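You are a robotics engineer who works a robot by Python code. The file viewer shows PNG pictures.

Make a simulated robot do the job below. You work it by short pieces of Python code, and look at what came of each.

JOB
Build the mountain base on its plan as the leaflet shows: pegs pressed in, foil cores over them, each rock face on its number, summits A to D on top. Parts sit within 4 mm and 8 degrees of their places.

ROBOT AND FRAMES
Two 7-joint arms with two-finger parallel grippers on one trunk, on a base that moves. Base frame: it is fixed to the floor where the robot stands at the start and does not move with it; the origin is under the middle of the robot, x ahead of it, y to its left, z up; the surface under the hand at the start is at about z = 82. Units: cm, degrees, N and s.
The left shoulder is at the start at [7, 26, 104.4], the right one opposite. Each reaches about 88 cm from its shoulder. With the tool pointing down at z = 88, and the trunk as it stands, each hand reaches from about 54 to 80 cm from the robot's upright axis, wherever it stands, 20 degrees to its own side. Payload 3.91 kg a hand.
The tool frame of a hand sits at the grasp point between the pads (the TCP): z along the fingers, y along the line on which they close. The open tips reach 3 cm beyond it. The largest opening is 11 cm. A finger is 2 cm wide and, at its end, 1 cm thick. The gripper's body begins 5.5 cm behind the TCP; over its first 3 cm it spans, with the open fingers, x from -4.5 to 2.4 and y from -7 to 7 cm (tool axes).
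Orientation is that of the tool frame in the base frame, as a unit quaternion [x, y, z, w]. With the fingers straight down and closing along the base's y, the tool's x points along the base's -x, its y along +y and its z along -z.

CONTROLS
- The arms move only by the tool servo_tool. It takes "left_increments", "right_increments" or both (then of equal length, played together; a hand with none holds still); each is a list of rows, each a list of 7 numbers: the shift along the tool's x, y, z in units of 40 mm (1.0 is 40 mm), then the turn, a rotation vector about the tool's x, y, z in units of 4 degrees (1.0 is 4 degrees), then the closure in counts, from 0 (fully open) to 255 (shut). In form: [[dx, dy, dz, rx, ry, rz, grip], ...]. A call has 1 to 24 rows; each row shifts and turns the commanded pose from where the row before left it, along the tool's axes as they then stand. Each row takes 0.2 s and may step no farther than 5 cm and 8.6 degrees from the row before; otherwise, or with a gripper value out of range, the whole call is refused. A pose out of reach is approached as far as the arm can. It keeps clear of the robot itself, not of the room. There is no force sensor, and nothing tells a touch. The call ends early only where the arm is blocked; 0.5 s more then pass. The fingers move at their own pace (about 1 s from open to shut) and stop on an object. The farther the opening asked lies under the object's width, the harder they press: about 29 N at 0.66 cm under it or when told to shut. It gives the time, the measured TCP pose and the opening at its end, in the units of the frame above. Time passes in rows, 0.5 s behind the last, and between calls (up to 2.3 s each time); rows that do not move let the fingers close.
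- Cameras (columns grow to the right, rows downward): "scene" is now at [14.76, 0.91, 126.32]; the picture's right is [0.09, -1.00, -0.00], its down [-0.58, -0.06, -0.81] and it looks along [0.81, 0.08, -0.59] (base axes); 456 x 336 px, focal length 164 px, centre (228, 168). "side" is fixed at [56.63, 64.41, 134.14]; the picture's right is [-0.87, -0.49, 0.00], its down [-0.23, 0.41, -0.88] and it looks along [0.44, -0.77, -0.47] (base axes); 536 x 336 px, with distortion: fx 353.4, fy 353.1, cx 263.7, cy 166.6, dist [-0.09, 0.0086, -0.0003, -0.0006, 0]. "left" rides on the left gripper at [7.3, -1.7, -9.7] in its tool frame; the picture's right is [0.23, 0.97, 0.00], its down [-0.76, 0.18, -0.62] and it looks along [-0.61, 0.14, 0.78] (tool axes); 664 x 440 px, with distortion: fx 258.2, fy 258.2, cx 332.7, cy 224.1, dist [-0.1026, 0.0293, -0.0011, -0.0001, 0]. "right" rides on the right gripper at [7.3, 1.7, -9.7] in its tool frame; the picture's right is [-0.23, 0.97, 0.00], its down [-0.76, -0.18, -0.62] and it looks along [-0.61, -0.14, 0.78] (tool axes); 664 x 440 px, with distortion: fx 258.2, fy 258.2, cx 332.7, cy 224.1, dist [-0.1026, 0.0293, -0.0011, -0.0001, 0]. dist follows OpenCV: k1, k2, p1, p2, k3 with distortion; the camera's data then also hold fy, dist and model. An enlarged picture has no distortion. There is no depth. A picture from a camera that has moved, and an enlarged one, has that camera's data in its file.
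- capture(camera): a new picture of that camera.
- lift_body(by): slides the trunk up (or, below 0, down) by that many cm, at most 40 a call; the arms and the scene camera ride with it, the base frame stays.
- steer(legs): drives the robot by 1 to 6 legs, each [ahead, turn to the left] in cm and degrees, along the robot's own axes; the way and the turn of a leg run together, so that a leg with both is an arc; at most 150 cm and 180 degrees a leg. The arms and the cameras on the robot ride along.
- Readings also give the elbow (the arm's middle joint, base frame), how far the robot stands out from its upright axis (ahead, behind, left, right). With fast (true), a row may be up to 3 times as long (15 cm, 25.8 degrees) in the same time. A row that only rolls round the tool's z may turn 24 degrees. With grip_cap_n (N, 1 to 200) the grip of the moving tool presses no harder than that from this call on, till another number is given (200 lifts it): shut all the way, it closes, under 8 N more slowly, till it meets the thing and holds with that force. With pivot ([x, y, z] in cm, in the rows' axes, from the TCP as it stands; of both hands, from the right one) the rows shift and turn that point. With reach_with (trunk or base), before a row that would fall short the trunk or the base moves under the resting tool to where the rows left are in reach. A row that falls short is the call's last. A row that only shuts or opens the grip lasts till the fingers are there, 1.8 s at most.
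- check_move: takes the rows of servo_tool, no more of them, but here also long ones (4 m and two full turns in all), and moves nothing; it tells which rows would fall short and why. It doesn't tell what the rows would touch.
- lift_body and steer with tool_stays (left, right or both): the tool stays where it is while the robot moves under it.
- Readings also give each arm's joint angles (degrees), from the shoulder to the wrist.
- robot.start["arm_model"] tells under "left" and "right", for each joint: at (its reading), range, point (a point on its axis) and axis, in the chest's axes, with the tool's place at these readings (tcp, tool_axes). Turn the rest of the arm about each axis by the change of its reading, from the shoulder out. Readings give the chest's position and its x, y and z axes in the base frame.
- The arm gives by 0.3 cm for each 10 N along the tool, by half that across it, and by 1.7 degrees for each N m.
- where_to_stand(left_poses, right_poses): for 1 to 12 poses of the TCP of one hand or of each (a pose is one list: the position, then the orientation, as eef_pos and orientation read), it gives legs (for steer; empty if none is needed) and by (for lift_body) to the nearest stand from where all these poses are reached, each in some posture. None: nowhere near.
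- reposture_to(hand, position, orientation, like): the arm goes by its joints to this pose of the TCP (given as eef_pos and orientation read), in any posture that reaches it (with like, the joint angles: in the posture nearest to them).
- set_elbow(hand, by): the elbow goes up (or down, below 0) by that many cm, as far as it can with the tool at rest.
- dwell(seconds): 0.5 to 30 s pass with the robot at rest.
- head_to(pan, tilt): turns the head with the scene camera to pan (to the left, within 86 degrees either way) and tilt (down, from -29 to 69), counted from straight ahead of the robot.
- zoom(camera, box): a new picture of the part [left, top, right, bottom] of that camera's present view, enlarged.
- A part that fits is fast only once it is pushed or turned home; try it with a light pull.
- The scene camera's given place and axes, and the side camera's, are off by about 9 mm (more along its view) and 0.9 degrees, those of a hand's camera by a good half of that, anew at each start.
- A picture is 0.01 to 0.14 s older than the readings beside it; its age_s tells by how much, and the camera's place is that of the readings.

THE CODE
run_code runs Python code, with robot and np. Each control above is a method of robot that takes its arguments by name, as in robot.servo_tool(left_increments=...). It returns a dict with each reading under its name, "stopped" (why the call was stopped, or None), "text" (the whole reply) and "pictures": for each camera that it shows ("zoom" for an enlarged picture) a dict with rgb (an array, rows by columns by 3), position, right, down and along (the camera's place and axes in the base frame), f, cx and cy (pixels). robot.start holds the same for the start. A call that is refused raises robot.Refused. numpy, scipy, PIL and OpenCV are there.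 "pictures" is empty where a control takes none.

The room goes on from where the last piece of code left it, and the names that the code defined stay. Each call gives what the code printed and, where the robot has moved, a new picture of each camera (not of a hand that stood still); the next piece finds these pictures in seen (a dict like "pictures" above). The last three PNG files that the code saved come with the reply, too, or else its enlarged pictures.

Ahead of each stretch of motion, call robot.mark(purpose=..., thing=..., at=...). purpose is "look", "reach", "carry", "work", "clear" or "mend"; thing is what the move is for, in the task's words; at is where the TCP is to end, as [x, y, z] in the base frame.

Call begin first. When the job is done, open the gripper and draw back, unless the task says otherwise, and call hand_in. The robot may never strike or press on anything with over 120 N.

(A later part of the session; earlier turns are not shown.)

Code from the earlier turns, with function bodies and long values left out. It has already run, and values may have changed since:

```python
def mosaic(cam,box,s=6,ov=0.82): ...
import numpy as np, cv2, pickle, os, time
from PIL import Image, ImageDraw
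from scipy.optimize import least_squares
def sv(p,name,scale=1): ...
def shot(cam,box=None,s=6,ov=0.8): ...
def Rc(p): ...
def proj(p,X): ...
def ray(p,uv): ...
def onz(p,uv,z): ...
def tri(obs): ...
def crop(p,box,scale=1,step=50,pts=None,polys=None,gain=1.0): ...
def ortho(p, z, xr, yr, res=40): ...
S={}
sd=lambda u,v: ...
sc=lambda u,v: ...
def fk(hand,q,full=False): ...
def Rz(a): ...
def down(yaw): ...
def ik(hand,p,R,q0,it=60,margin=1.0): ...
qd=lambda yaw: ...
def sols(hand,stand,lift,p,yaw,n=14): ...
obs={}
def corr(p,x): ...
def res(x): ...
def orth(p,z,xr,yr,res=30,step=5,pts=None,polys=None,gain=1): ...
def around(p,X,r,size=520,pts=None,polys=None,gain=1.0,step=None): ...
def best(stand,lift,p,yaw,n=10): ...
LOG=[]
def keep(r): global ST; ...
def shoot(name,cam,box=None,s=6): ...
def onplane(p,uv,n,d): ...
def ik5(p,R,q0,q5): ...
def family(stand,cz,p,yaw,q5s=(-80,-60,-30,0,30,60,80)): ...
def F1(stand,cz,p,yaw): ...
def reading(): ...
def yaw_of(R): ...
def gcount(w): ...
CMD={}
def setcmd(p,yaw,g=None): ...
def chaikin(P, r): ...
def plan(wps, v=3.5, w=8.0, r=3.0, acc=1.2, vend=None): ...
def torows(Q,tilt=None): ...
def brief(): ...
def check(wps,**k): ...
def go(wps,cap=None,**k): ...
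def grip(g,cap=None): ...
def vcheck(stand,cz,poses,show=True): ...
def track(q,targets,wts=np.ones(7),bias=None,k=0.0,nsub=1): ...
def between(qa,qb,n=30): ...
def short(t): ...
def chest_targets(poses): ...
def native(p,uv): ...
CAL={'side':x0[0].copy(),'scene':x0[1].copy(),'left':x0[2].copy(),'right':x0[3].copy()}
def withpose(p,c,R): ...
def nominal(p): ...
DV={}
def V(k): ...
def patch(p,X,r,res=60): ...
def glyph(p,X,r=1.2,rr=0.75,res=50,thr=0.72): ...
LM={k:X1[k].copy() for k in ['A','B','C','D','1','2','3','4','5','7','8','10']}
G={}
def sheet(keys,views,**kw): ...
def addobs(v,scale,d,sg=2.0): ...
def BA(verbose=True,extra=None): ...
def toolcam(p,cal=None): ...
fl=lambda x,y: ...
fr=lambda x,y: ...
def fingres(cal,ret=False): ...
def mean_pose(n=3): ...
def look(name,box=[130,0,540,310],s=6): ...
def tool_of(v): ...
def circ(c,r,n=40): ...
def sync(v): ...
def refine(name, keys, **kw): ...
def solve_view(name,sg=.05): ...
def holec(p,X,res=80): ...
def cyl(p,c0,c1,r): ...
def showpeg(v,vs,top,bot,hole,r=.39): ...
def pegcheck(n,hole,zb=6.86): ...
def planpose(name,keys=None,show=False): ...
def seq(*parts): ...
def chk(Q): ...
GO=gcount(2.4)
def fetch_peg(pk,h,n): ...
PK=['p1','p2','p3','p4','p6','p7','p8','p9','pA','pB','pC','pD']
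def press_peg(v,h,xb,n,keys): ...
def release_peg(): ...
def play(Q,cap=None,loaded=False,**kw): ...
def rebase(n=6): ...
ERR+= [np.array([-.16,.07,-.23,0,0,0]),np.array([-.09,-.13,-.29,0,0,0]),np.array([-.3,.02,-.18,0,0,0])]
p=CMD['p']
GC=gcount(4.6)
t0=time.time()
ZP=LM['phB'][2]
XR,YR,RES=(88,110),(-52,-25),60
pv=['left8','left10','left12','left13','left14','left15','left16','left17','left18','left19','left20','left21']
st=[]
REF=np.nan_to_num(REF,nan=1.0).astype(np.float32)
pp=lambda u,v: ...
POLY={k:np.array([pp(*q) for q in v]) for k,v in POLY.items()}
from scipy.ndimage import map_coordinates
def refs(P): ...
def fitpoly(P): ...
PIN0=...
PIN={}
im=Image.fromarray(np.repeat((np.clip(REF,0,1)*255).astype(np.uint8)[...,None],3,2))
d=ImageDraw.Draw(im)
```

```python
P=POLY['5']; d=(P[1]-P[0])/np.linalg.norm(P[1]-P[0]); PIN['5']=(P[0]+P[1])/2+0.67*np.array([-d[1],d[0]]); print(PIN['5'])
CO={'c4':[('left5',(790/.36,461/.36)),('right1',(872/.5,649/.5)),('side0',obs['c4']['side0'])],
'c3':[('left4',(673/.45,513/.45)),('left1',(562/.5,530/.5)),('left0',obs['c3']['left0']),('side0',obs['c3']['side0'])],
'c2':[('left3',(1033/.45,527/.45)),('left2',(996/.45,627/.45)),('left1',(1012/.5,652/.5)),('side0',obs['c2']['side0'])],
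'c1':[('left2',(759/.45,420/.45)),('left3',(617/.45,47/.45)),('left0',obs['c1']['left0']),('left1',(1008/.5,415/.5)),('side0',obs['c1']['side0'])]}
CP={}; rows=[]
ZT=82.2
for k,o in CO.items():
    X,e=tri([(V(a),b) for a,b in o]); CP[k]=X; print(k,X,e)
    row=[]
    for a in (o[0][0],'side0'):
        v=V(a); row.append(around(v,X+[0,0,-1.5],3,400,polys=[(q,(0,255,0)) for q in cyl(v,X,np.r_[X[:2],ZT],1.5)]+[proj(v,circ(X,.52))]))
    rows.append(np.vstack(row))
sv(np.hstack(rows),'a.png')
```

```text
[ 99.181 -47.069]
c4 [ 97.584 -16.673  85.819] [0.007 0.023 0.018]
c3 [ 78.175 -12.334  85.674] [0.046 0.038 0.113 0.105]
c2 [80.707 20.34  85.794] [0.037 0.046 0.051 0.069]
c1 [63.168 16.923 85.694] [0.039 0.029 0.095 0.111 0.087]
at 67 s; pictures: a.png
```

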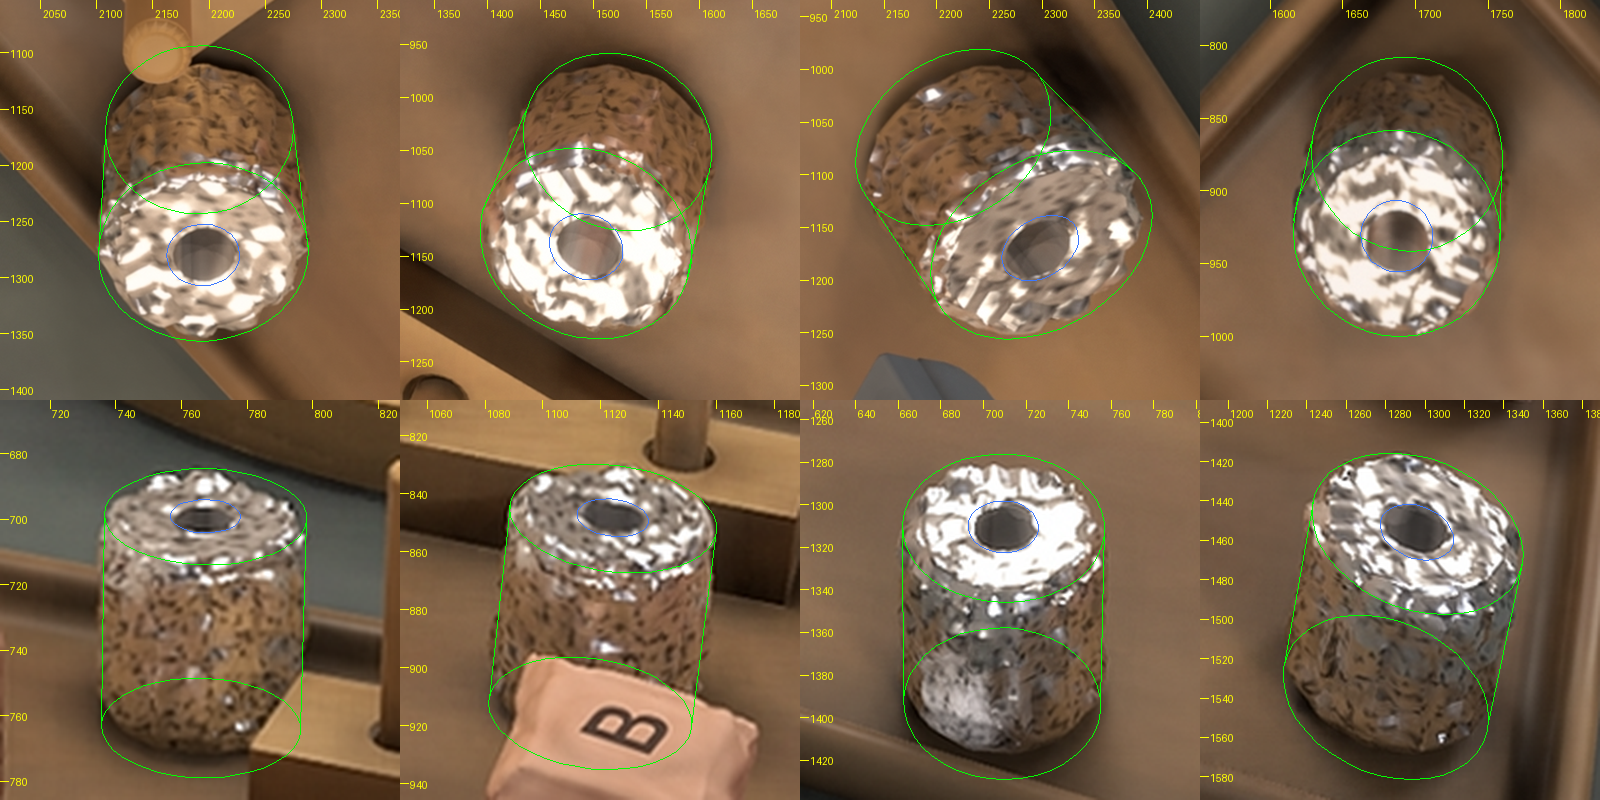

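```python
def rot2(a): a=np.radians(a); return np.array([[np.cos(a),-np.sin(a)],[np.sin(a),np.cos(a)]])
LOC={};NP={}
for k,P in POLY.items():
    d=(P[1]-P[0])/np.linalg.norm(P[1]-P[0]); n=np.array([-d[1],d[0]]); NP[k]=np.degrees(np.arctan2(n[1],n[0]))
    PIN[k]=(P[0]+P[1])/2+0.67*n
    LOC[k]=(P-PIN[k])@rot2(NP[k])      # local: x outward, origin on the pin
print({k:round(v,1) for k,v in NP.items()})
NT={'6':149,'7':90,'8':-137,'9':62,'10':0,'1':135,'2':58,'3':80,'4':150,'5':78}
FP={k:np.array([LM[k][0],LM[k][1],NT[k]],float) for k in POLY}
ZT=82.4
HT={k:LM[k][2]-ZT for k in POLY}
def lip(k,t=1.25):
    L=LOC[k]; x=L[0][0]+t
    f=lambda a,b:a+(b-a)*(x-a[0])/(b[0]-a[0])
    return np.array([L[0],L[1],f(L[1],L[2]),f(L[0],L[4])])
def wire(k,pose,z0,T=None):
    w=lambda P,z:np.c_[P@rot2(pose[2]).T+pose[:2],np.full(len(P),z)]
    B=w(LOC[k],z0); U=w(lip(k),z0+HT[k])
    return [np.vstack([B,B[:1]]),np.vstack([U,U[:1]]),np.array([B[0],U[0]]),np.array([B[1],U[1]])]
def showface(k,views,size=390,pose=None,z0=None,r=4.2,gain=1.25,cols=4):
    pose=FP[k] if pose is None else pose; z0=ZT if z0 is None else z0
    W=wire(k,pose,z0); c=(W[0][:5].mean(0)*.6+W[1][:4].mean(0)*.4); ims=[]
    for vn in views:
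        v=V(vn); im=around(v,c,r,size,polys=[(proj(v,w),cc) for w,cc in zip(W,[(0,255,0),(0,255,255),(255,255,0),(255,255,0)])],gain=gain).copy()
        cv2.putText(im,k+' '+vn,(40,size-8),0,.5,(255,255,255)); ims.append(im)
    while len(ims)%cols: ims.append(np.zeros_like(ims[0]))
    return np.vstack([np.hstack(ims[i:i+cols]) for i in range(0,len(ims),cols)])
sv(np.vstack([showface('6',['side0','left0','right1','left19g']),showface('7',['side0','left2','left3','right0']),showface('3',['side0','left4','left5','left6'])]),'a.png')
```

```text
{'9': np.float64(22.4), '8': np.float64(21.0), '7': np.float64(1.4), '6': np.float64(-12.0), '5': np.float64(-82.8), '4': np.float64(168.0), '3': np.float64(-178.6), '2': np.float64(-159.0), '1': np.float64(-157.6), '10': np.float64(97.2)}
at 67 s; pictures: a.png
```

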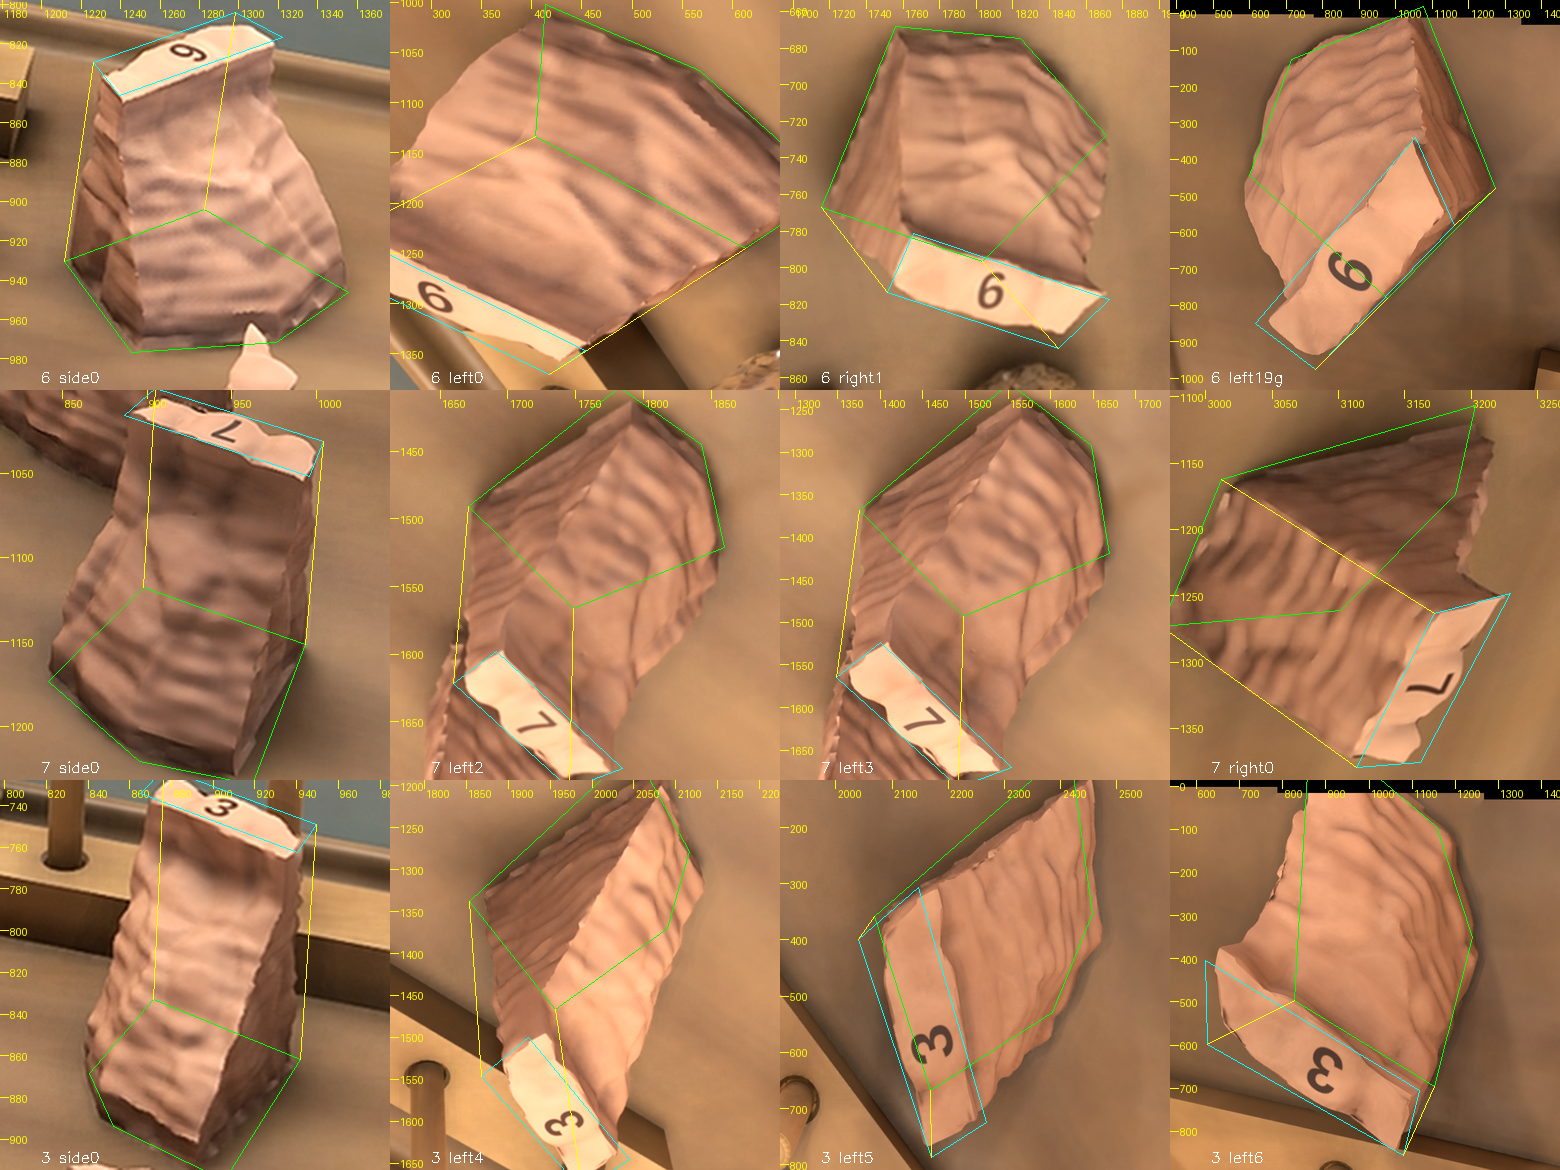

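```python
def sample(v,P3):
    uv=proj(v,P3.reshape(-1,3)).reshape(P3.shape[:-1]+(2,)).astype(np.float32); sh=uv.shape[:-1]; uv=uv.reshape(-1,sh[-1],2)
    return cv2.remap(v['rgb'],uv[...,0],uv[...,1],cv2.INTER_LINEAR).reshape(sh+(3,)).astype(np.float32)
def hue(c): return (c[...,1]-c[...,2])/np.maximum(c[...,0]-c[...,2],4)
def edgepts(v,P,z,span=.45,n=12,minface=.25):
    out=[]; c=P.mean(0); off=np.arange(-span,span,.01)
    if (np.r_[c,z]-v['position'])@v['along']<5: return out
    for i in range(len(P)):
        a,b=P[i],P[(i+1)%len(P)]; d=(b-a)/np.linalg.norm(b-a); nn=np.array([-d[1],d[0]]); nn*=np.sign(nn@(a-c))
        w=v['position']-np.r_[(a+b)/2,z]
        if nn@w[:2]/np.linalg.norm(w)<minface*.5: continue
        for t in np.linspace(.08,.92,n):
            q=a+(b-a)*t+np.linspace(-.1,.1,7)[:,None,None]*d+off[None,:,None]*nn
            col=sample(v,np.concatenate([q,np.full(q.shape[:2]+(1,),z)],2)).mean(0)
            if col[:,0].min()<25 or (col[:,0]-col[:,2]).min()<12: continue
            h=hue(col); hi,ho=np.median(h[:15]),np.median(h[-15:])
            if not(hi<.38 and .42<ho<.7 and ho-hi>.1): continue
            cs=np.cumsum(h-(hi+ho)/2); j=int(np.argmin(cs))
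            if j<8 or j>len(off)-8: continue
            out.append((i,proj(v,np.r_[a+(b-a)*t+nn*(off[j]+.005),z])[0]))
    return out
TV=['side0','right0','right1','left0','left1','left2','left3','left4','left4b','left5','left6','left7','left13g','left19g']
def world(k,pose): return LOC[k]@rot2(pose[2]).T+pose[:2]
def edgeres(P,v,E,z):
    if not E: return np.zeros(0)
    X=onz(v,np.array([e[1] for e in E]),z)[:,:2]; i=np.array([e[0] for e in E]); a=P[i]; d=P[(i+1)%len(P)]-a; d/=np.linalg.norm(d,axis=1,keepdims=True)
    nn=np.c_[-d[:,1],d[:,0]]; nn*=np.sign(((a-P.mean(0))*nn).sum(1))[:,None]
    return ((X-a)*nn).sum(1)
VV={vn:V(vn) for vn in TV}
ks=list(POLY); INS=np.zeros(3); et=np.array([0,1,2,2,1])
for it in range(3):
    EE={(k,vn):edgepts(VV[vn],world(k,FP[k]),ZT,span=[.6,.45,.35][it]) for k in ks for vn in TV}
    def f(x):
        r=[]
        for j,k in enumerate(ks):
            P=world(k,x[4+3*j:7+3*j])
            for vn in TV:
                E=EE[k,vn]
                if E: i=np.array([e[0] for e in E]); r.append((edgeres(P,VV[vn],E,x[0])+x[1:4][et[i]])/np.array([.04,.04,.07])[et[i]])
        return np.concatenate(r)
    s=least_squares(f,np.r_[ZT,INS,np.concatenate([FP[k] for k in ks])],loss='cauchy',f_scale=1.5)
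    ZT=s.x[0]; INS=s.x[1:4]
    for j,k in enumerate(ks): FP[k]=s.x[4+3*j:7+3*j]
    print('floor',ZT,'insets inner/side/outer',INS,len(s.fun),np.median(np.abs(s.fun)))
for k in ks:
    P=world(k,FP[k]); r=[[] for _ in range(5)]
    for vn in TV:
        for e,x in zip(EE[k,vn],edgeres(P,VV[vn],EE[k,vn],ZT)): r[e[0]].append(x)
    print(k,FP[k].round(2),'label local',((LM[k][:2]-FP[k][:2])@rot2(FP[k][2])).round(2),'h %.2f'%(LM[k][2]-ZT),' '.join('%d:%+.2f'%(len(x),np.median(x)) if x else '-' for x in r))
HT={k:LM[k][2]-ZT for k in POLY}
```

```text
floor 82.51183270602793 insets inner/side/outer [-0.029  0.003  0.145] 1096 0.3363949026693089
floor 82.51386812455928 insets inner/side/outer [-0.029  0.001  0.134] 1194 0.3411955108087126
floor 82.512735150678 insets inner/side/outer [-0.032  0.001  0.135] 1187 0.34962554572791393
9 [72.51 16.25 64.29] label local [-0.08 -0.02] h 5.02 24:+0.03 - 12:-0.15 12:-0.14 75:-0.00
8 [  98.89   21.96 -140.89] label local [-0.1   0.01] h 6.03 - 35:+0.00 34:-0.14 36:-0.13 -
7 [78.96  5.73 85.7 ] label local [-0.01  0.03] h 5.42 28:+0.03 - 12:-0.14 60:-0.14 82:-0.00
6 [ 72.45 -14.26 151.18] label local [-0.11  0.04] h 5.01 - 21:-0.01 57:-0.13 62:-0.15 12:+0.00
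5 [83.39  0.24 74.75] label local [-0.12 -0.  ] h 4.51 19:+0.04 - 28:-0.13 4:-0.08 25:+0.00
4 [ 93.9   -0.13 154.48] label local [-0.07 -0.05] h 4.82 - 29:+0.00 46:-0.14 21:-0.12 -
3 [ 88.44 -11.87  73.81] label local [-0.14 -0.01] h 5.80 16:+0.04 - 12:-0.12 11:-0.13 29:-0.01
2 [98.8  -9.63 56.47] label local [-0.09  0.02] h 5.50 16:+0.03 - - 8:-0.12 67:-0.01
1 [ 90.21  10.   136.98] label local [-0.03  0.07] h 4.73 - - 46:-0.14 46:-0.13 82:+0.00
10 [68.38 -2.69  0.61] label local [-0.11  0.01] h 4.62 60:+0.04 23:-0.01 - - 37:-0.00
at 67 s; pictures: none, as the robot has not moved
```

```python
def polypts(P,step=.15):
    out=[]
    for i in range(len(P)):
        a,b=P[i],P[(i+1)%len(P)]; n=max(2,int(np.linalg.norm(b-a)/step)); out.append(a+(b-a)*np.linspace(0,1,n,endpoint=False)[:,None])
    return np.vstack(out)
def facecloud(k,pose,z0):
    L=LOC[k]; U=lip(k); top=np.array([U[0],U[1],U[2],(U[2]+U[3])/2,U[3]]); pts=[]; Hh=HT[k]
    for z in np.r_[np.arange(0,Hh,.2),Hh+.1]:
        t=np.clip((z-.7)/(Hh-1.1-.7),0,1); P=L+(top-L)*t
        q=polypts(P)@rot2(pose[2]).T+pose[:2]; pts.append(np.c_[q,np.full(len(q),z0+z)])
    return np.vstack(pts)
def prism(P,z0,z1):
    q=polypts(np.array(P)); c=q.mean(0); return np.vstack([np.c_[q,np.full(len(q),z)] for z in np.r_[np.arange(z0,z1,.2),z1]]+[np.c_[c+(q-c)*s_,np.full(len(q),z1)] for s_ in (.8,.6,.4,.2)])
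def box2(c,a,b,ang): return np.array([[a,b],[a,-b],[-a,-b],[-a,b]])@rot2(ang).T+np.array(c[:2])
OB={'f'+k:facecloud(k,FP[k],ZT) for k in FP}
for k,X in CP.items(): OB[k]=prism(circ(X,1.55,24)[:-1,:2],ZT,85.8)
for k,ang in zip('ABCD',(12,0,-82,40)): OB['s'+k]=prism(box2(LM[k],1.9,2.1,ang),ZT,LM[k][2])
OB['rack']=prism(box2([86.05,-16.07],9.3,1.15,7.9),ZT,84.0)
for k in 'ABCD': OB['peg'+k]=prism(circ(LM['ph'+k],.4,10)[:-1,:2],ZP,88.3)
for k in PIN: OB['pin'+k]=prism(circ(np.r_[PIN[k],0],.2,8)[:-1,:2],ZP,ZP+.75)
def gboxes(w):
    B=[]
    for sg in (-1,1):
        for (z0,z1,t) in [(0.6,3,1.05),(-5.5,0.6,1.5)]:
            ys=sorted([sg*w/2,sg*(w/2+t)]); B.append((np.array([-1,ys[0],z0]),np.array([1,ys[1],z1])))
    B.append((np.array([-4.5,-7,-14]),np.array([2.4,7,-5.5]))); B.append((np.array([2,-4.5,-14]),np.array([10,1,-7])))
    return B
def clear(p,yaw,w,skip=(),up=0):
    R=down(yaw); res={}
    for k,C in OB.items():
        if k in skip or np.linalg.norm(C[0,:2]-p[:2])>22: continue
        L=(C-p)@R; d=1e9
        for lo,hi in gboxes(w):
            lo=lo-[0,0,up]; d=min(d,np.linalg.norm(np.maximum(np.maximum(lo-L,L-hi),0),axis=1).min())
        res[k]=d
    k=min(res,key=res.get); return round(float(res[k]),2),k
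for k,X in CP.items():
    print(k,[(y,clear(np.r_[X[:2],87.4],y,4.4,skip=[k])) for y in (-40,-60,-83,-105,-125)])
print([(y,clear(np.r_[LM['phC'][:2],88.7],y,4.2,skip=['pegC'])) for y in (-60,-83,-105)])
```

```text
c4 [(-40, (1.81, 'rack')), (-60, (1.02, 'rack')), (-83, (0.4, 'rack')), (-105, (0.4, 'rack')), (-125, (0.4, 'rack'))]
c3 [(-40, (0.82, 'rack')), (-60, (0.65, 'f6')), (-83, (0.48, 'f6')), (-105, (0.54, 'f6')), (-125, (0.8, 'rack'))]
c2 [(-40, (2.64, 'f9')), (-60, (2.73, 'f9')), (-83, (2.61, 'f9')), (-105, (3.21, 'f9')), (-125, (4.16, 'f9'))]
c1 [(-40, (3.4, 'sA')), (-60, (3.5, 'f9')), (-83, (3.45, 'f9')), (-105, (3.4, 'f9')), (-125, (3.1, 'sA'))]
[(-60, (1.16, 'pin7')), (-83, (1.16, 'pin7')), (-105, (1.16, 'pin7'))]
at 67 s; pictures: none, as the robot has not moved
```

```python
ZC=87.4
def fetch_core(k,yaw,n,via=(),zr=93.2):
    X=CP[k]; rebase()
    robot.mark(purpose='reach',thing='foil core',at=[float(X[0]),float(X[1]),ZC])
    play(chk(seq(('go',list(via)+[(X[0],X[1],zr,yaw,gcount(4.4)),(X[0],X[1],ZC)],dict(r=1.5,vend=0.6)))))
    v=look('left%do'%n,[100,0,560,300])
    return v
v=fetch_core('c4',-65,22); pt,Rt=tool_of(v)
X=CP['c4']; sv(around(v,X,3.2,700,polys=[(q,(0,255,0)) for q in cyl(v,X,np.r_[X[:2],ZT],1.5)]+[proj(v,circ(X,.47)),proj(v,circ(np.r_[pt[:2],X[2]],.1))]),'a.png')
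```

```text
9 rows ok
t 70.6 tcp [ 97.6  -16.78  87.27] yaw -64.84 lean [ 0.13 -0.22] cmd-err [ 0.016 -0.107 -0.13 ] w 4.45 q [  86   78 -116   79  -60    5   73] elbow [ 80.  -5. 126.] chestz 127.4 stopped None
at 71 s; pictures: scene, left, side, a.png
```

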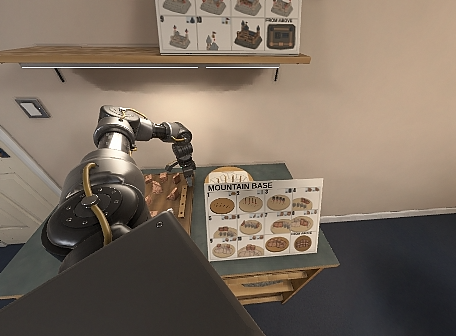

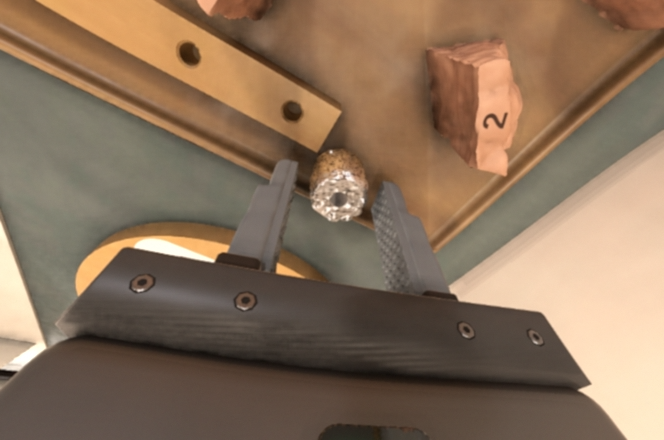

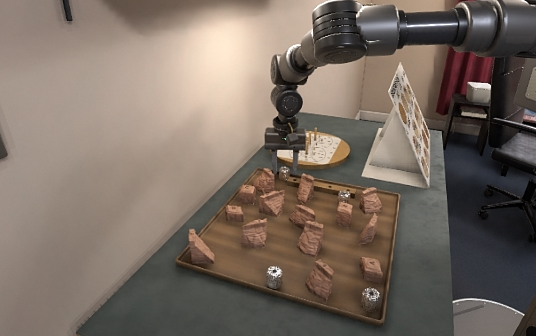

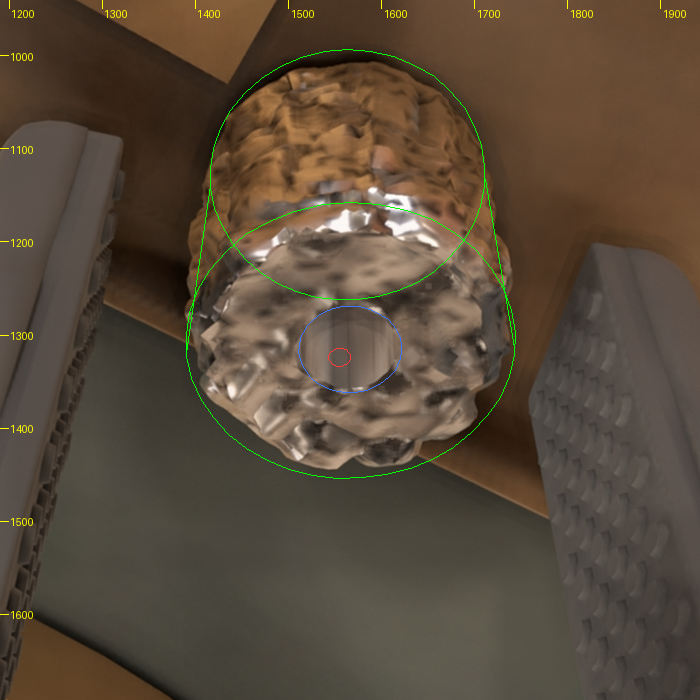

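```python
def carry_core(hk,yaw,n,via=(),zc=94.6):
    grip(255,cap=8); assert 2.5<ST['left_gripper_width']<3.3
    v=look('left%dg'%n,[250,90,430,260]); global ZB
    zg=np.mean([l['left_eef_pos'][2] for l in LOG[-2:]]+[tool_of(v)[0][2]]); ZB=zg-ZT
    p=CMD['p']; h=LM['ph'+hk]
    robot.mark(purpose='carry',thing='foil core',at=[float(h[0]),float(h[1]),float(ZP+ZB)])
    play(chk(seq(('go',[(p[0],p[1],zc)]+list(via)+[(h[0],h[1],zc,yaw),(h[0],h[1],88.9+ZB)],dict(r=1.5,vend=0.5)))))
    look('left%d'%n,[100,0,560,300]); shoot('side%d'%n,'side',[275,105,345,165]); print('ZB',ZB)
    return planpose('left%d'%n,PK)
def showcore(v,vs,xy,h):
    pt,Rt=tool_of(v); top=pt+Rt@[xy[0],xy[1],ZB-3.28]; bot=pt+Rt@[xy[0],xy[1],ZB]; print('bottom',bot,'minus peg',(bot-h)[:2])
    out=[]
    for p,r in ((v,3.0),(vs,5.0)):
        out.append(around(p,bot+[0,0,0.3],r,720,polys=[(q,(0,255,0)) for q in cyl(p,top,bot,1.5)]+[(proj(p,circ(top,.47)),(255,0,0))]+[(q,(0,255,255)) for q in cyl(p,h,h+[0,0,4.5],.4)]))
    return np.hstack(out)
v=carry_core('D',-80,22); sv(showcore(v,V('side22'),(0.1,0),LM['phD']),'a.png')
```

```text
t 71.9 tcp [ 97.6  -16.76  87.29] yaw -64.84 lean [ 0.13 -0.22] cmd-err [ 0.016 -0.087 -0.11 ] w 3.17 q [  86   78 -116   79  -60    5   73] elbow [ 80.  -5. 126.] chestz 127.42 stopped None
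13 rows ok
t 75.2 tcp [ 99.51 -44.35  93.71] yaw -79.86 lean [-0.07 -0.09] cmd-err [-0.04  -0.043  0.011] w 3.17 q [  93   43 -117   63  -69   13   77] elbow [ 85. -27. 128.] chestz 127.39 stopped None
ZB 4.798984422703484
left22 dv [ 0.02 -0.01 -0.02  0.    0.03 -0.04] res {'p3': 0.4, 'p4': 0.3, 'p6': 0.5, 'p7': 0.4, 'p8': 1.0, 'pC': 0.6, 'pD': 0.3}
bottom [ 99.449 -44.221  88.954] minus peg [-0.102  0.087]
at 75 s; pictures: scene, left, side, a.png
```

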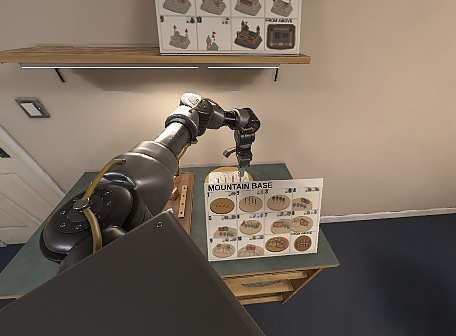

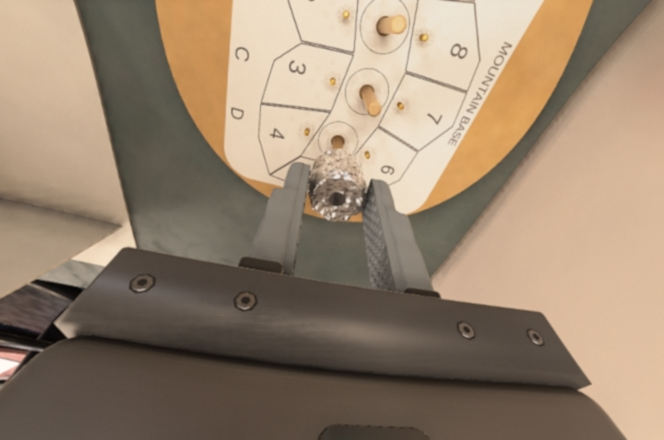

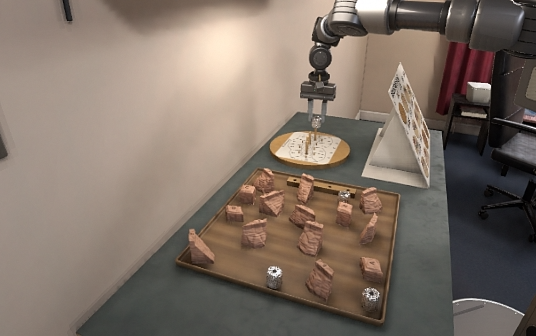

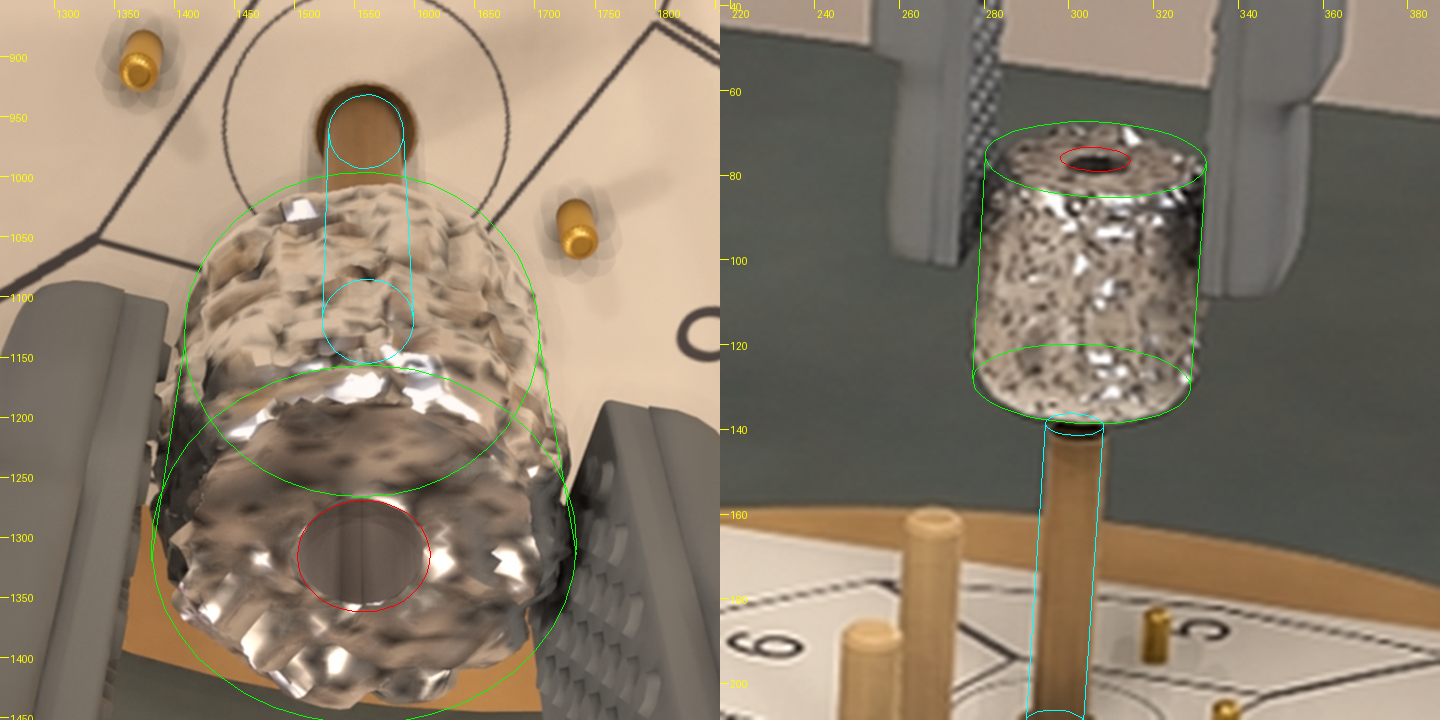

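```python
def core_down(v,hk,xy,zbot,yaw=None):
    sync(v); h=LM['ph'+hk]; yaw=round(CMD['yaw']) if yaw is None else yaw; t=h-down(yaw)@[xy[0],xy[1],0]
    play(seq(('go',[(t[0],t[1],88.5+ZB,yaw),(t[0],t[1],zbot+ZB)],dict(v=0.9,acc=0.3,r=0.1))))
core_down(v,'D',(0.11,0.0),87.3)
look('left23',[140,0,540,260]); v=planpose('left23',PK); shoot('side23','side',[275,105,345,165]); print(tool_of(v)[0]-CMD['p'])
sv(showcore(v,V('side23'),(0.11,0),LM['phD']),'a.png',0.6)
```

```text
t 76.3 tcp [ 99.72 -44.48  91.97] yaw -80.35 lean [ 0.41 -0.05] cmd-err [ 0.15  -0.064 -0.129] w 3.17 q [  91   42 -117   61  -67   13   76] elbow [ 85. -28. 127.] chestz 127.39 stopped None
left23 dv [-0.08  0.05 -0.08 -0.   -0.01 -0.02] res {'p3': 0.2, 'p4': 0.5, 'p6': 0.1, 'p7': 0.2, 'p8': 0.4, 'pC': 0.4, 'pD': 0.4}
[ 0.089 -0.048  0.032]
bottom [ 99.671 -44.364  87.332] minus peg [ 0.121 -0.057]
at 76 s; pictures: scene, left, side, a.png
```

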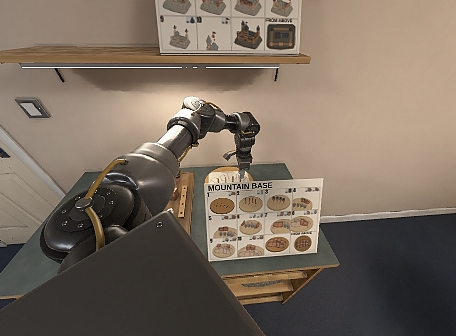

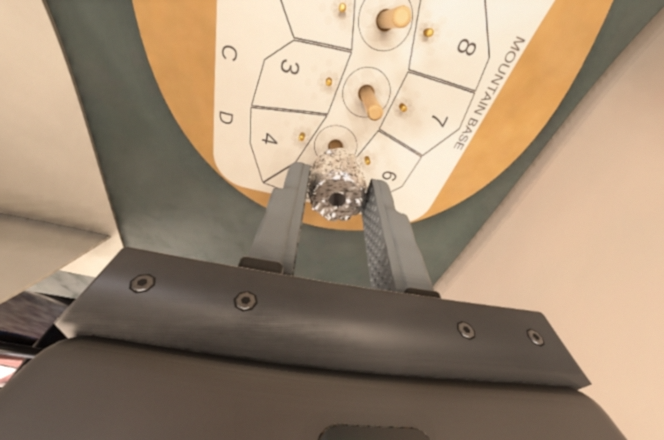

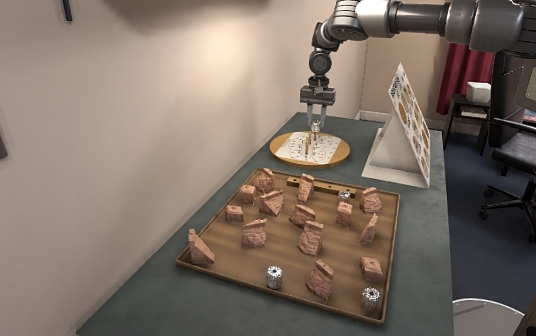

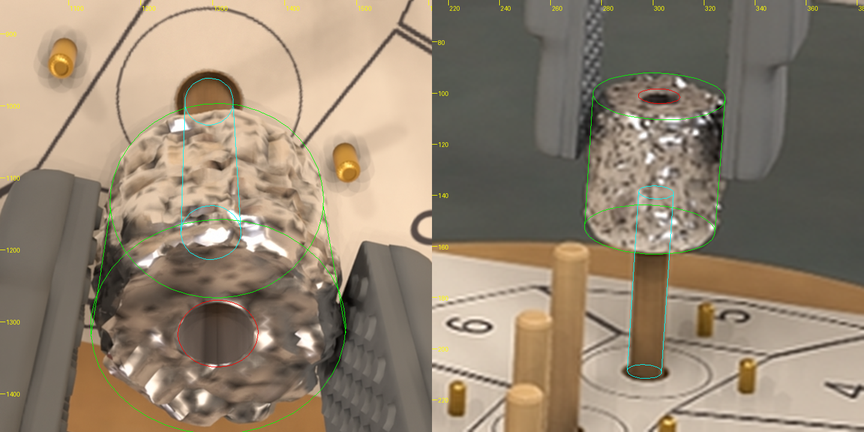

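```python
def core_finish(dxy=(0,0)):
    p=CMD['p']+[dxy[0],dxy[1],0]
    play(seq(('go',[(p[0],p[1],ZP+ZB+2.5),(p[0],p[1],ZP+ZB-0.08)],dict(v=1.0,acc=0.4,r=0.1))),loaded=True)
def core_release():
    p=CMD['p']; robot.mark(purpose='clear',thing='foil core',at=[float(p[0]),float(p[1]),93.2])
    play(seq(('grip',gcount(4.4)),('go',[(p[0],p[1],93.2)],dict(v=2.5))))
core_finish((-0.1,0.05))
assert abs(reading()[0][2]-CMD['p'][2])<0.3
core_release()
look('left24',[100,0,560,300]); v=planpose('left24',PK); shoot('side24','side',[275,105,345,165])
def showseat(v,vs,h):
    return np.hstack([around(p,h+[0,0,2.2],r,500,polys=[(q,(0,255,0)) for q in cyl(p,h+[0,0,3.28],h,1.5)]+[(proj(p,circ(h+[0,0,4.5],.4)),(0,255,255))]) for p,r in ((v,3),(vs,4.5))])
sv(showseat(v,V('side24'),LM['phD']),'a.png')
```

```text
t 77.9 tcp [ 99.5  -44.43  88.6 ] yaw -80.35 lean [ 0.41 -0.05] cmd-err [ 0.03  -0.064  0.088] w 3.17 q [  87   42 -116   59  -64   12   76] elbow [ 85. -28. 124.] chestz 127.39 stopped None
t 79.5 tcp [ 99.64 -44.53  93.31] yaw -80.18 lean [ 0.34 -0.13] cmd-err [ 0.17  -0.164  0.11 ] w 4.35 q [  92   43 -115   62  -69   12   76] elbow [ 85. -27. 127.] chestz 127.39 stopped None
left24 dv [-0.   -0.02 -0.04  0.01 -0.    0.01] res {'p3': 0.2, 'p4': 0.0, 'p6': 0.3, 'p7': 0.2, 'p8': 0.2, 'pC': 0.2, 'pD': 0.3}
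at 79 s; pictures: scene, left, side, a.png
```

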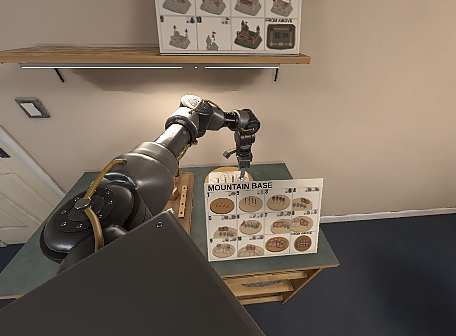

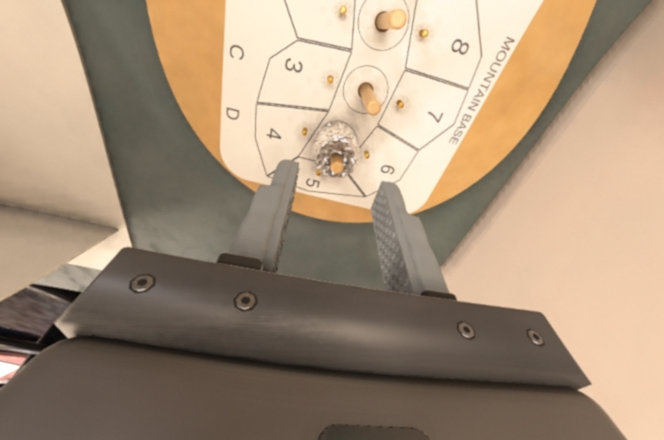

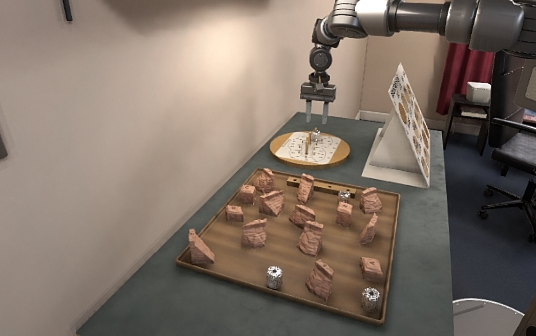

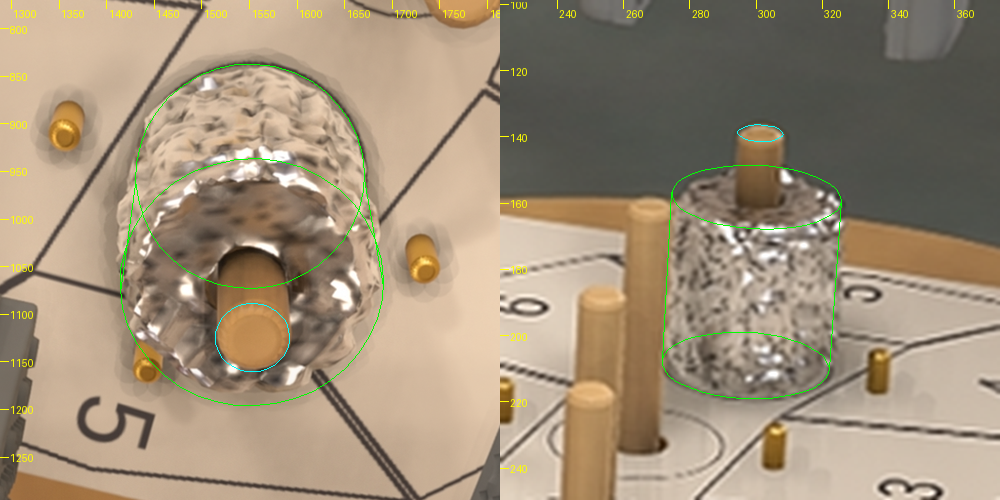

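```python
print(np.array(ERR).round(2))
v=fetch_core('c3',-50,25,via=[(90,-22,93.2)]); pt,Rt=tool_of(v)
X=CP['c3']; sv(around(v,X,4,600,polys=[(q,(0,255,0)) for q in cyl(v,X,np.r_[X[:2],ZT],1.5)]+[proj(v,circ(X,.47)),proj(v,circ(np.r_[pt[:2],X[2]],.1))]),'a.png')
```

```text
[[-0.16  0.07 -0.23  0.    0.    0.  ]
 [-0.09 -0.13 -0.29  0.    0.    0.  ]
 [-0.3   0.02 -0.18  0.    0.    0.  ]
 [-0.18 -0.14 -0.12 -0.36 -0.21 -0.13]
 [-0.15 -0.16 -0.36 -0.31 -0.18  0.13]
 [-0.15 -0.14 -0.34 -0.31 -0.18  0.13]
 [-0.23 -0.09 -0.18 -0.18  0.02  0.11]
 [-0.11 -0.12 -0.26 -0.23 -0.28 -0.24]
 [-0.09 -0.22 -0.02 -0.32 -0.21 -0.08]]
16 rows ok
t 83.2 tcp [ 78.28 -12.17  87.72] yaw -50.05 lean [-0.05 -0.1 ] cmd-err [0.105 0.164 0.32 ] w 4.35 q [  87  100 -121  122  -60  -16  102] elbow [ 71.   7. 126.] chestz 127.42 stopped None
at 83 s; pictures: scene, left, side, a.png
```

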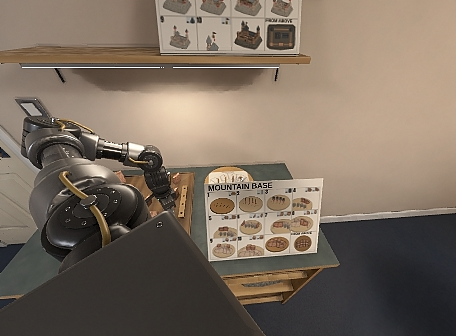

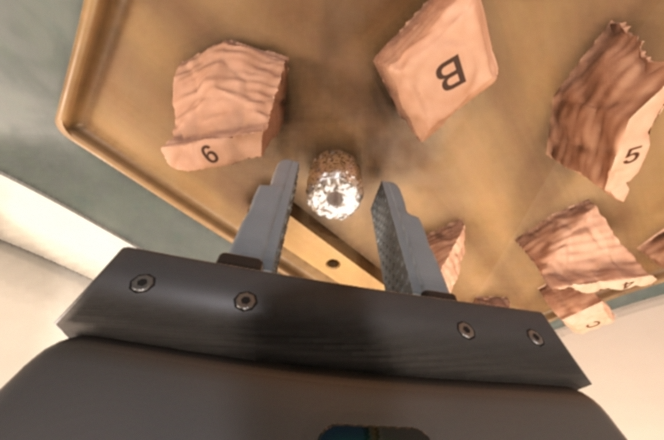

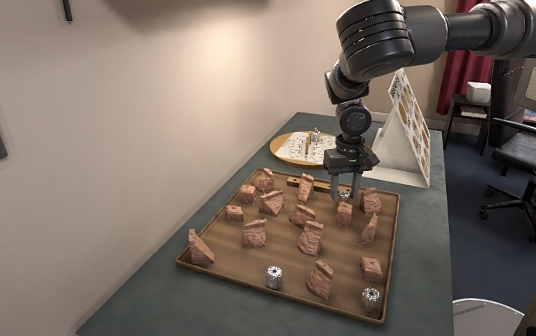

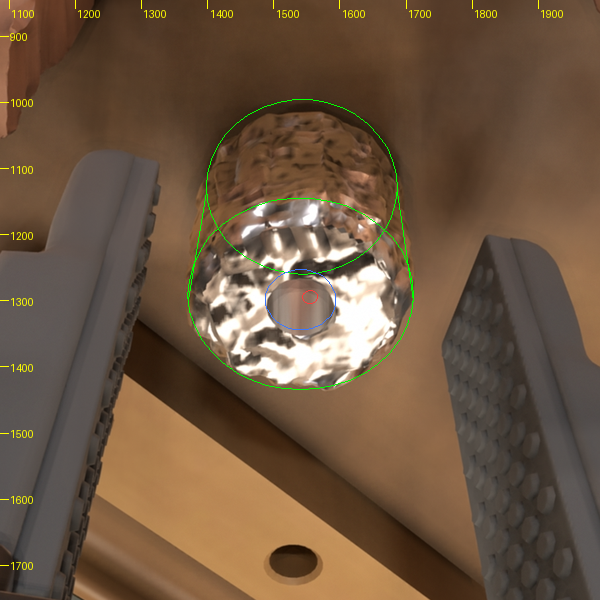

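```python
def carry_core(hk,yaw,n,via=(),zc=94.6,d=(0,0,0)):
    global ZB
    p=CMD['p']+d
    play(seq(('go',[tuple(p)]),('grip',255)) if np.any(d) else seq(('grip',255)),cap=8); assert 2.5<ST['left_gripper_width']<3.3
    v=look('left%dg'%n,[250,90,430,260])
    zg=np.mean([ST['left_eef_pos'][2]]+[tool_of(v)[0][2]]*2); ZB=zg-ZT
    p=CMD['p']; h=LM['ph'+hk]
    robot.mark(purpose='carry',thing='foil core',at=[float(h[0]),float(h[1]),float(ZP+ZB)])
    play(chk(seq(('go',[(p[0],p[1],zc)]+list(via)+[(h[0],h[1],zc,yaw),(h[0],h[1],88.9+ZB)],dict(r=1.5,vend=0.5)))))
    look('left%d'%n,[100,0,560,300]); shoot('side%d'%n,'side',[275,105,345,165]); print('ZB',ZB)
    return planpose('left%d'%n,PK)
v=carry_core('C',-80,25,via=[(90,-22,95,-65)],zc=95,d=(-0.05,-0.15,-0.25)); sv(showcore(v,V('side25'),(0.0,0),LM['phC']),'a.png')
```

```text
t 84.7 tcp [ 78.22 -12.47  87.36] yaw -50.16 lean [-0.15 -0.06] cmd-err [0.095 0.014 0.21 ] w 3.18 q [  87  100 -122  121  -59  -17  102] elbow [ 71.   6. 126.] chestz 127.42 stopped None
16 rows ok
t 88.5 tcp [ 99.84 -40.16  93.7 ] yaw -79.93 lean [-0.24 -0.1 ] cmd-err [-0.089  0.095 -0.043] w 3.18 q [  93   49 -115   67  -70   11   74] elbow [ 85. -23. 127.] chestz 127.42 stopped None
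ZB 4.842847935046038
left25 dv [-0.02 -0.04 -0.02  0.01 -0.03  0.02] res {'p2': 0.4, 'p3': 0.1, 'p4': 0.3, 'p7': 0.2, 'p8': 0.2, 'p9': 0.5, 'pB': 0.2, 'pC': 0.2, 'pD': 0.5}
bottom [ 99.827 -40.127  88.923] minus peg [-0.102  0.128]
at 88 s; pictures: scene, left, side, a.png
```

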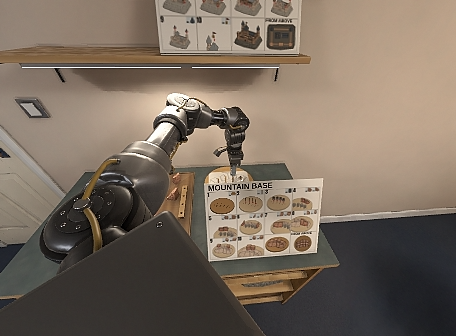

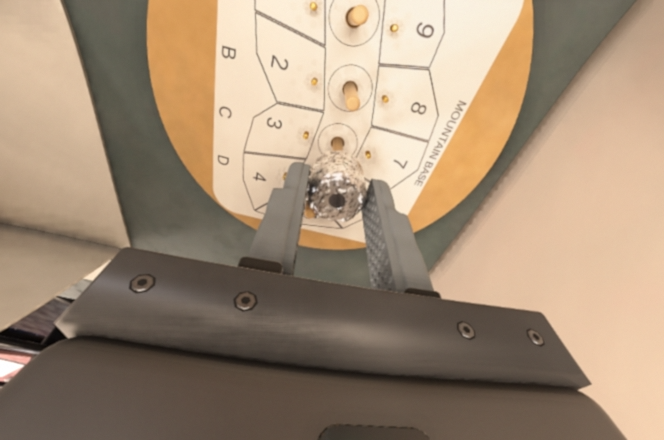

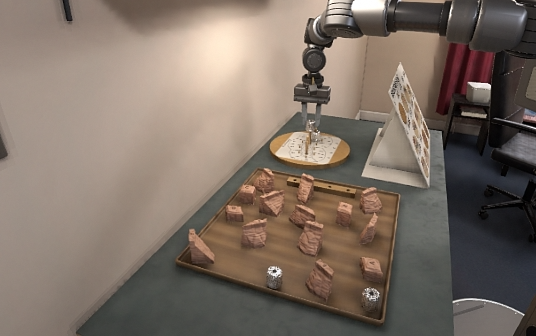

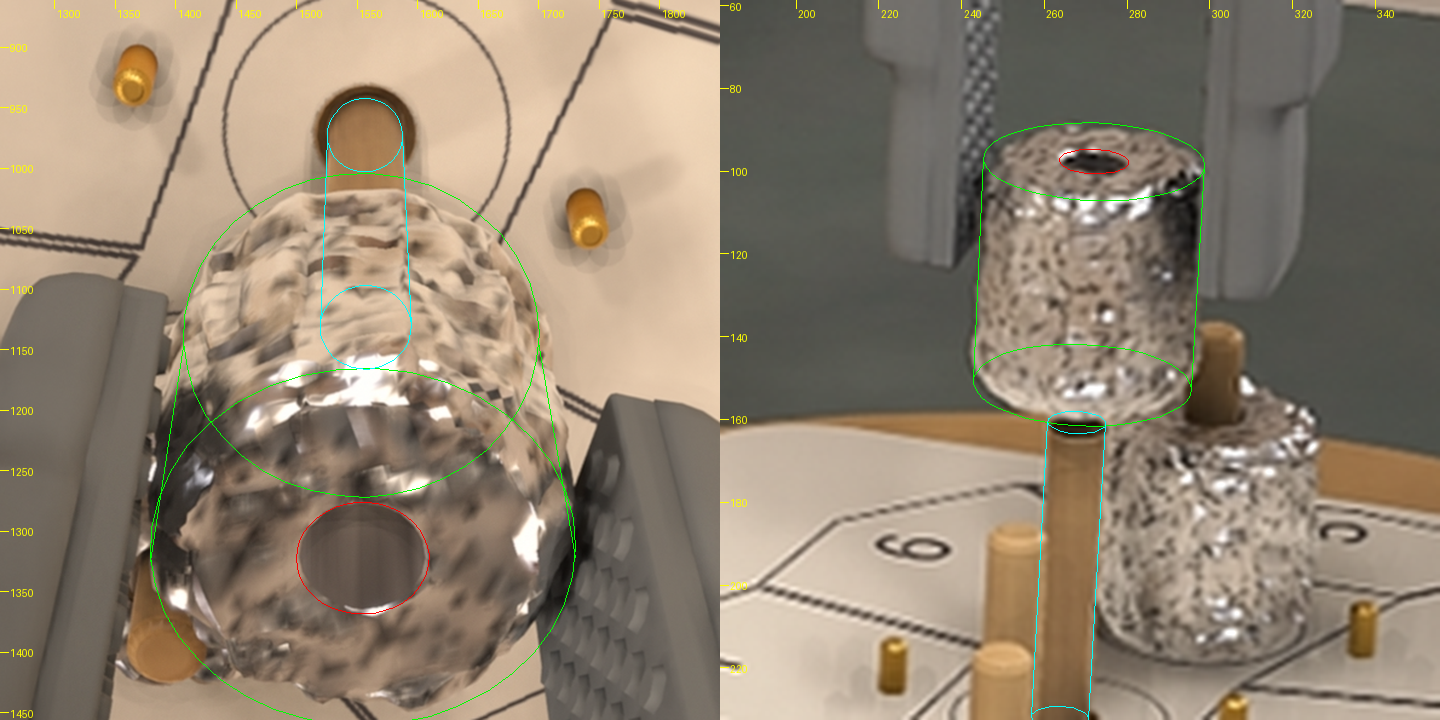

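```python
def core_put(v,hk,xy,bias=(0.08,-0.05)):
    pt,Rt=tool_of(v); bot=pt+Rt@[xy[0],xy[1],ZB]; d=(LM['ph'+hk]-bot)[:2]-np.array(bias); p=CMD['p']; dz=p[2]-pt[2]
    play(seq(('go',[(p[0]+d[0],p[1]+d[1],88.5+ZB+dz),(p[0]+d[0],p[1]+d[1],87.6+ZB+dz)],dict(v=0.4,acc=0.3,r=0.1)),('go',[(p[0]+d[0],p[1]+d[1],ZP+ZB-0.1+dz)],dict(v=1.0,acc=0.5,vend=0.3))),loaded=True)
core_put(v,'C',(0,0))
look('left26',[140,0,540,260]); v=planpose('left26',PK); shoot('side26','side',[275,105,345,165])
sv(showcore(v,V('side26'),(0,0),LM['phC']),'a.png',0.6)
```

```text
t 90.7 tcp [ 99.96 -40.14  88.61] yaw -79.93 lean [-0.24 -0.1 ] cmd-err [0.009 0.193 0.097] w 3.18 q [  86   47 -114   62  -65   10   73] elbow [ 85. -24. 124.] chestz 127.41 stopped None
left26 dv [ 0.02  0.02  0.03 -0.01  0.03 -0.04] res {'p2': 0.1, 'p3': 0.4, 'p4': 0.3, 'p6': 18.4, 'p7': 0.5, 'p8': 0.3, 'p9': 0.5, 'pB': 0.4, 'pC': 0.4, 'pD': 0.1}
bottom [ 99.974 -40.206  83.78 ] minus peg [0.046 0.049]
at 91 s; pictures: scene, left, side, a.png
```

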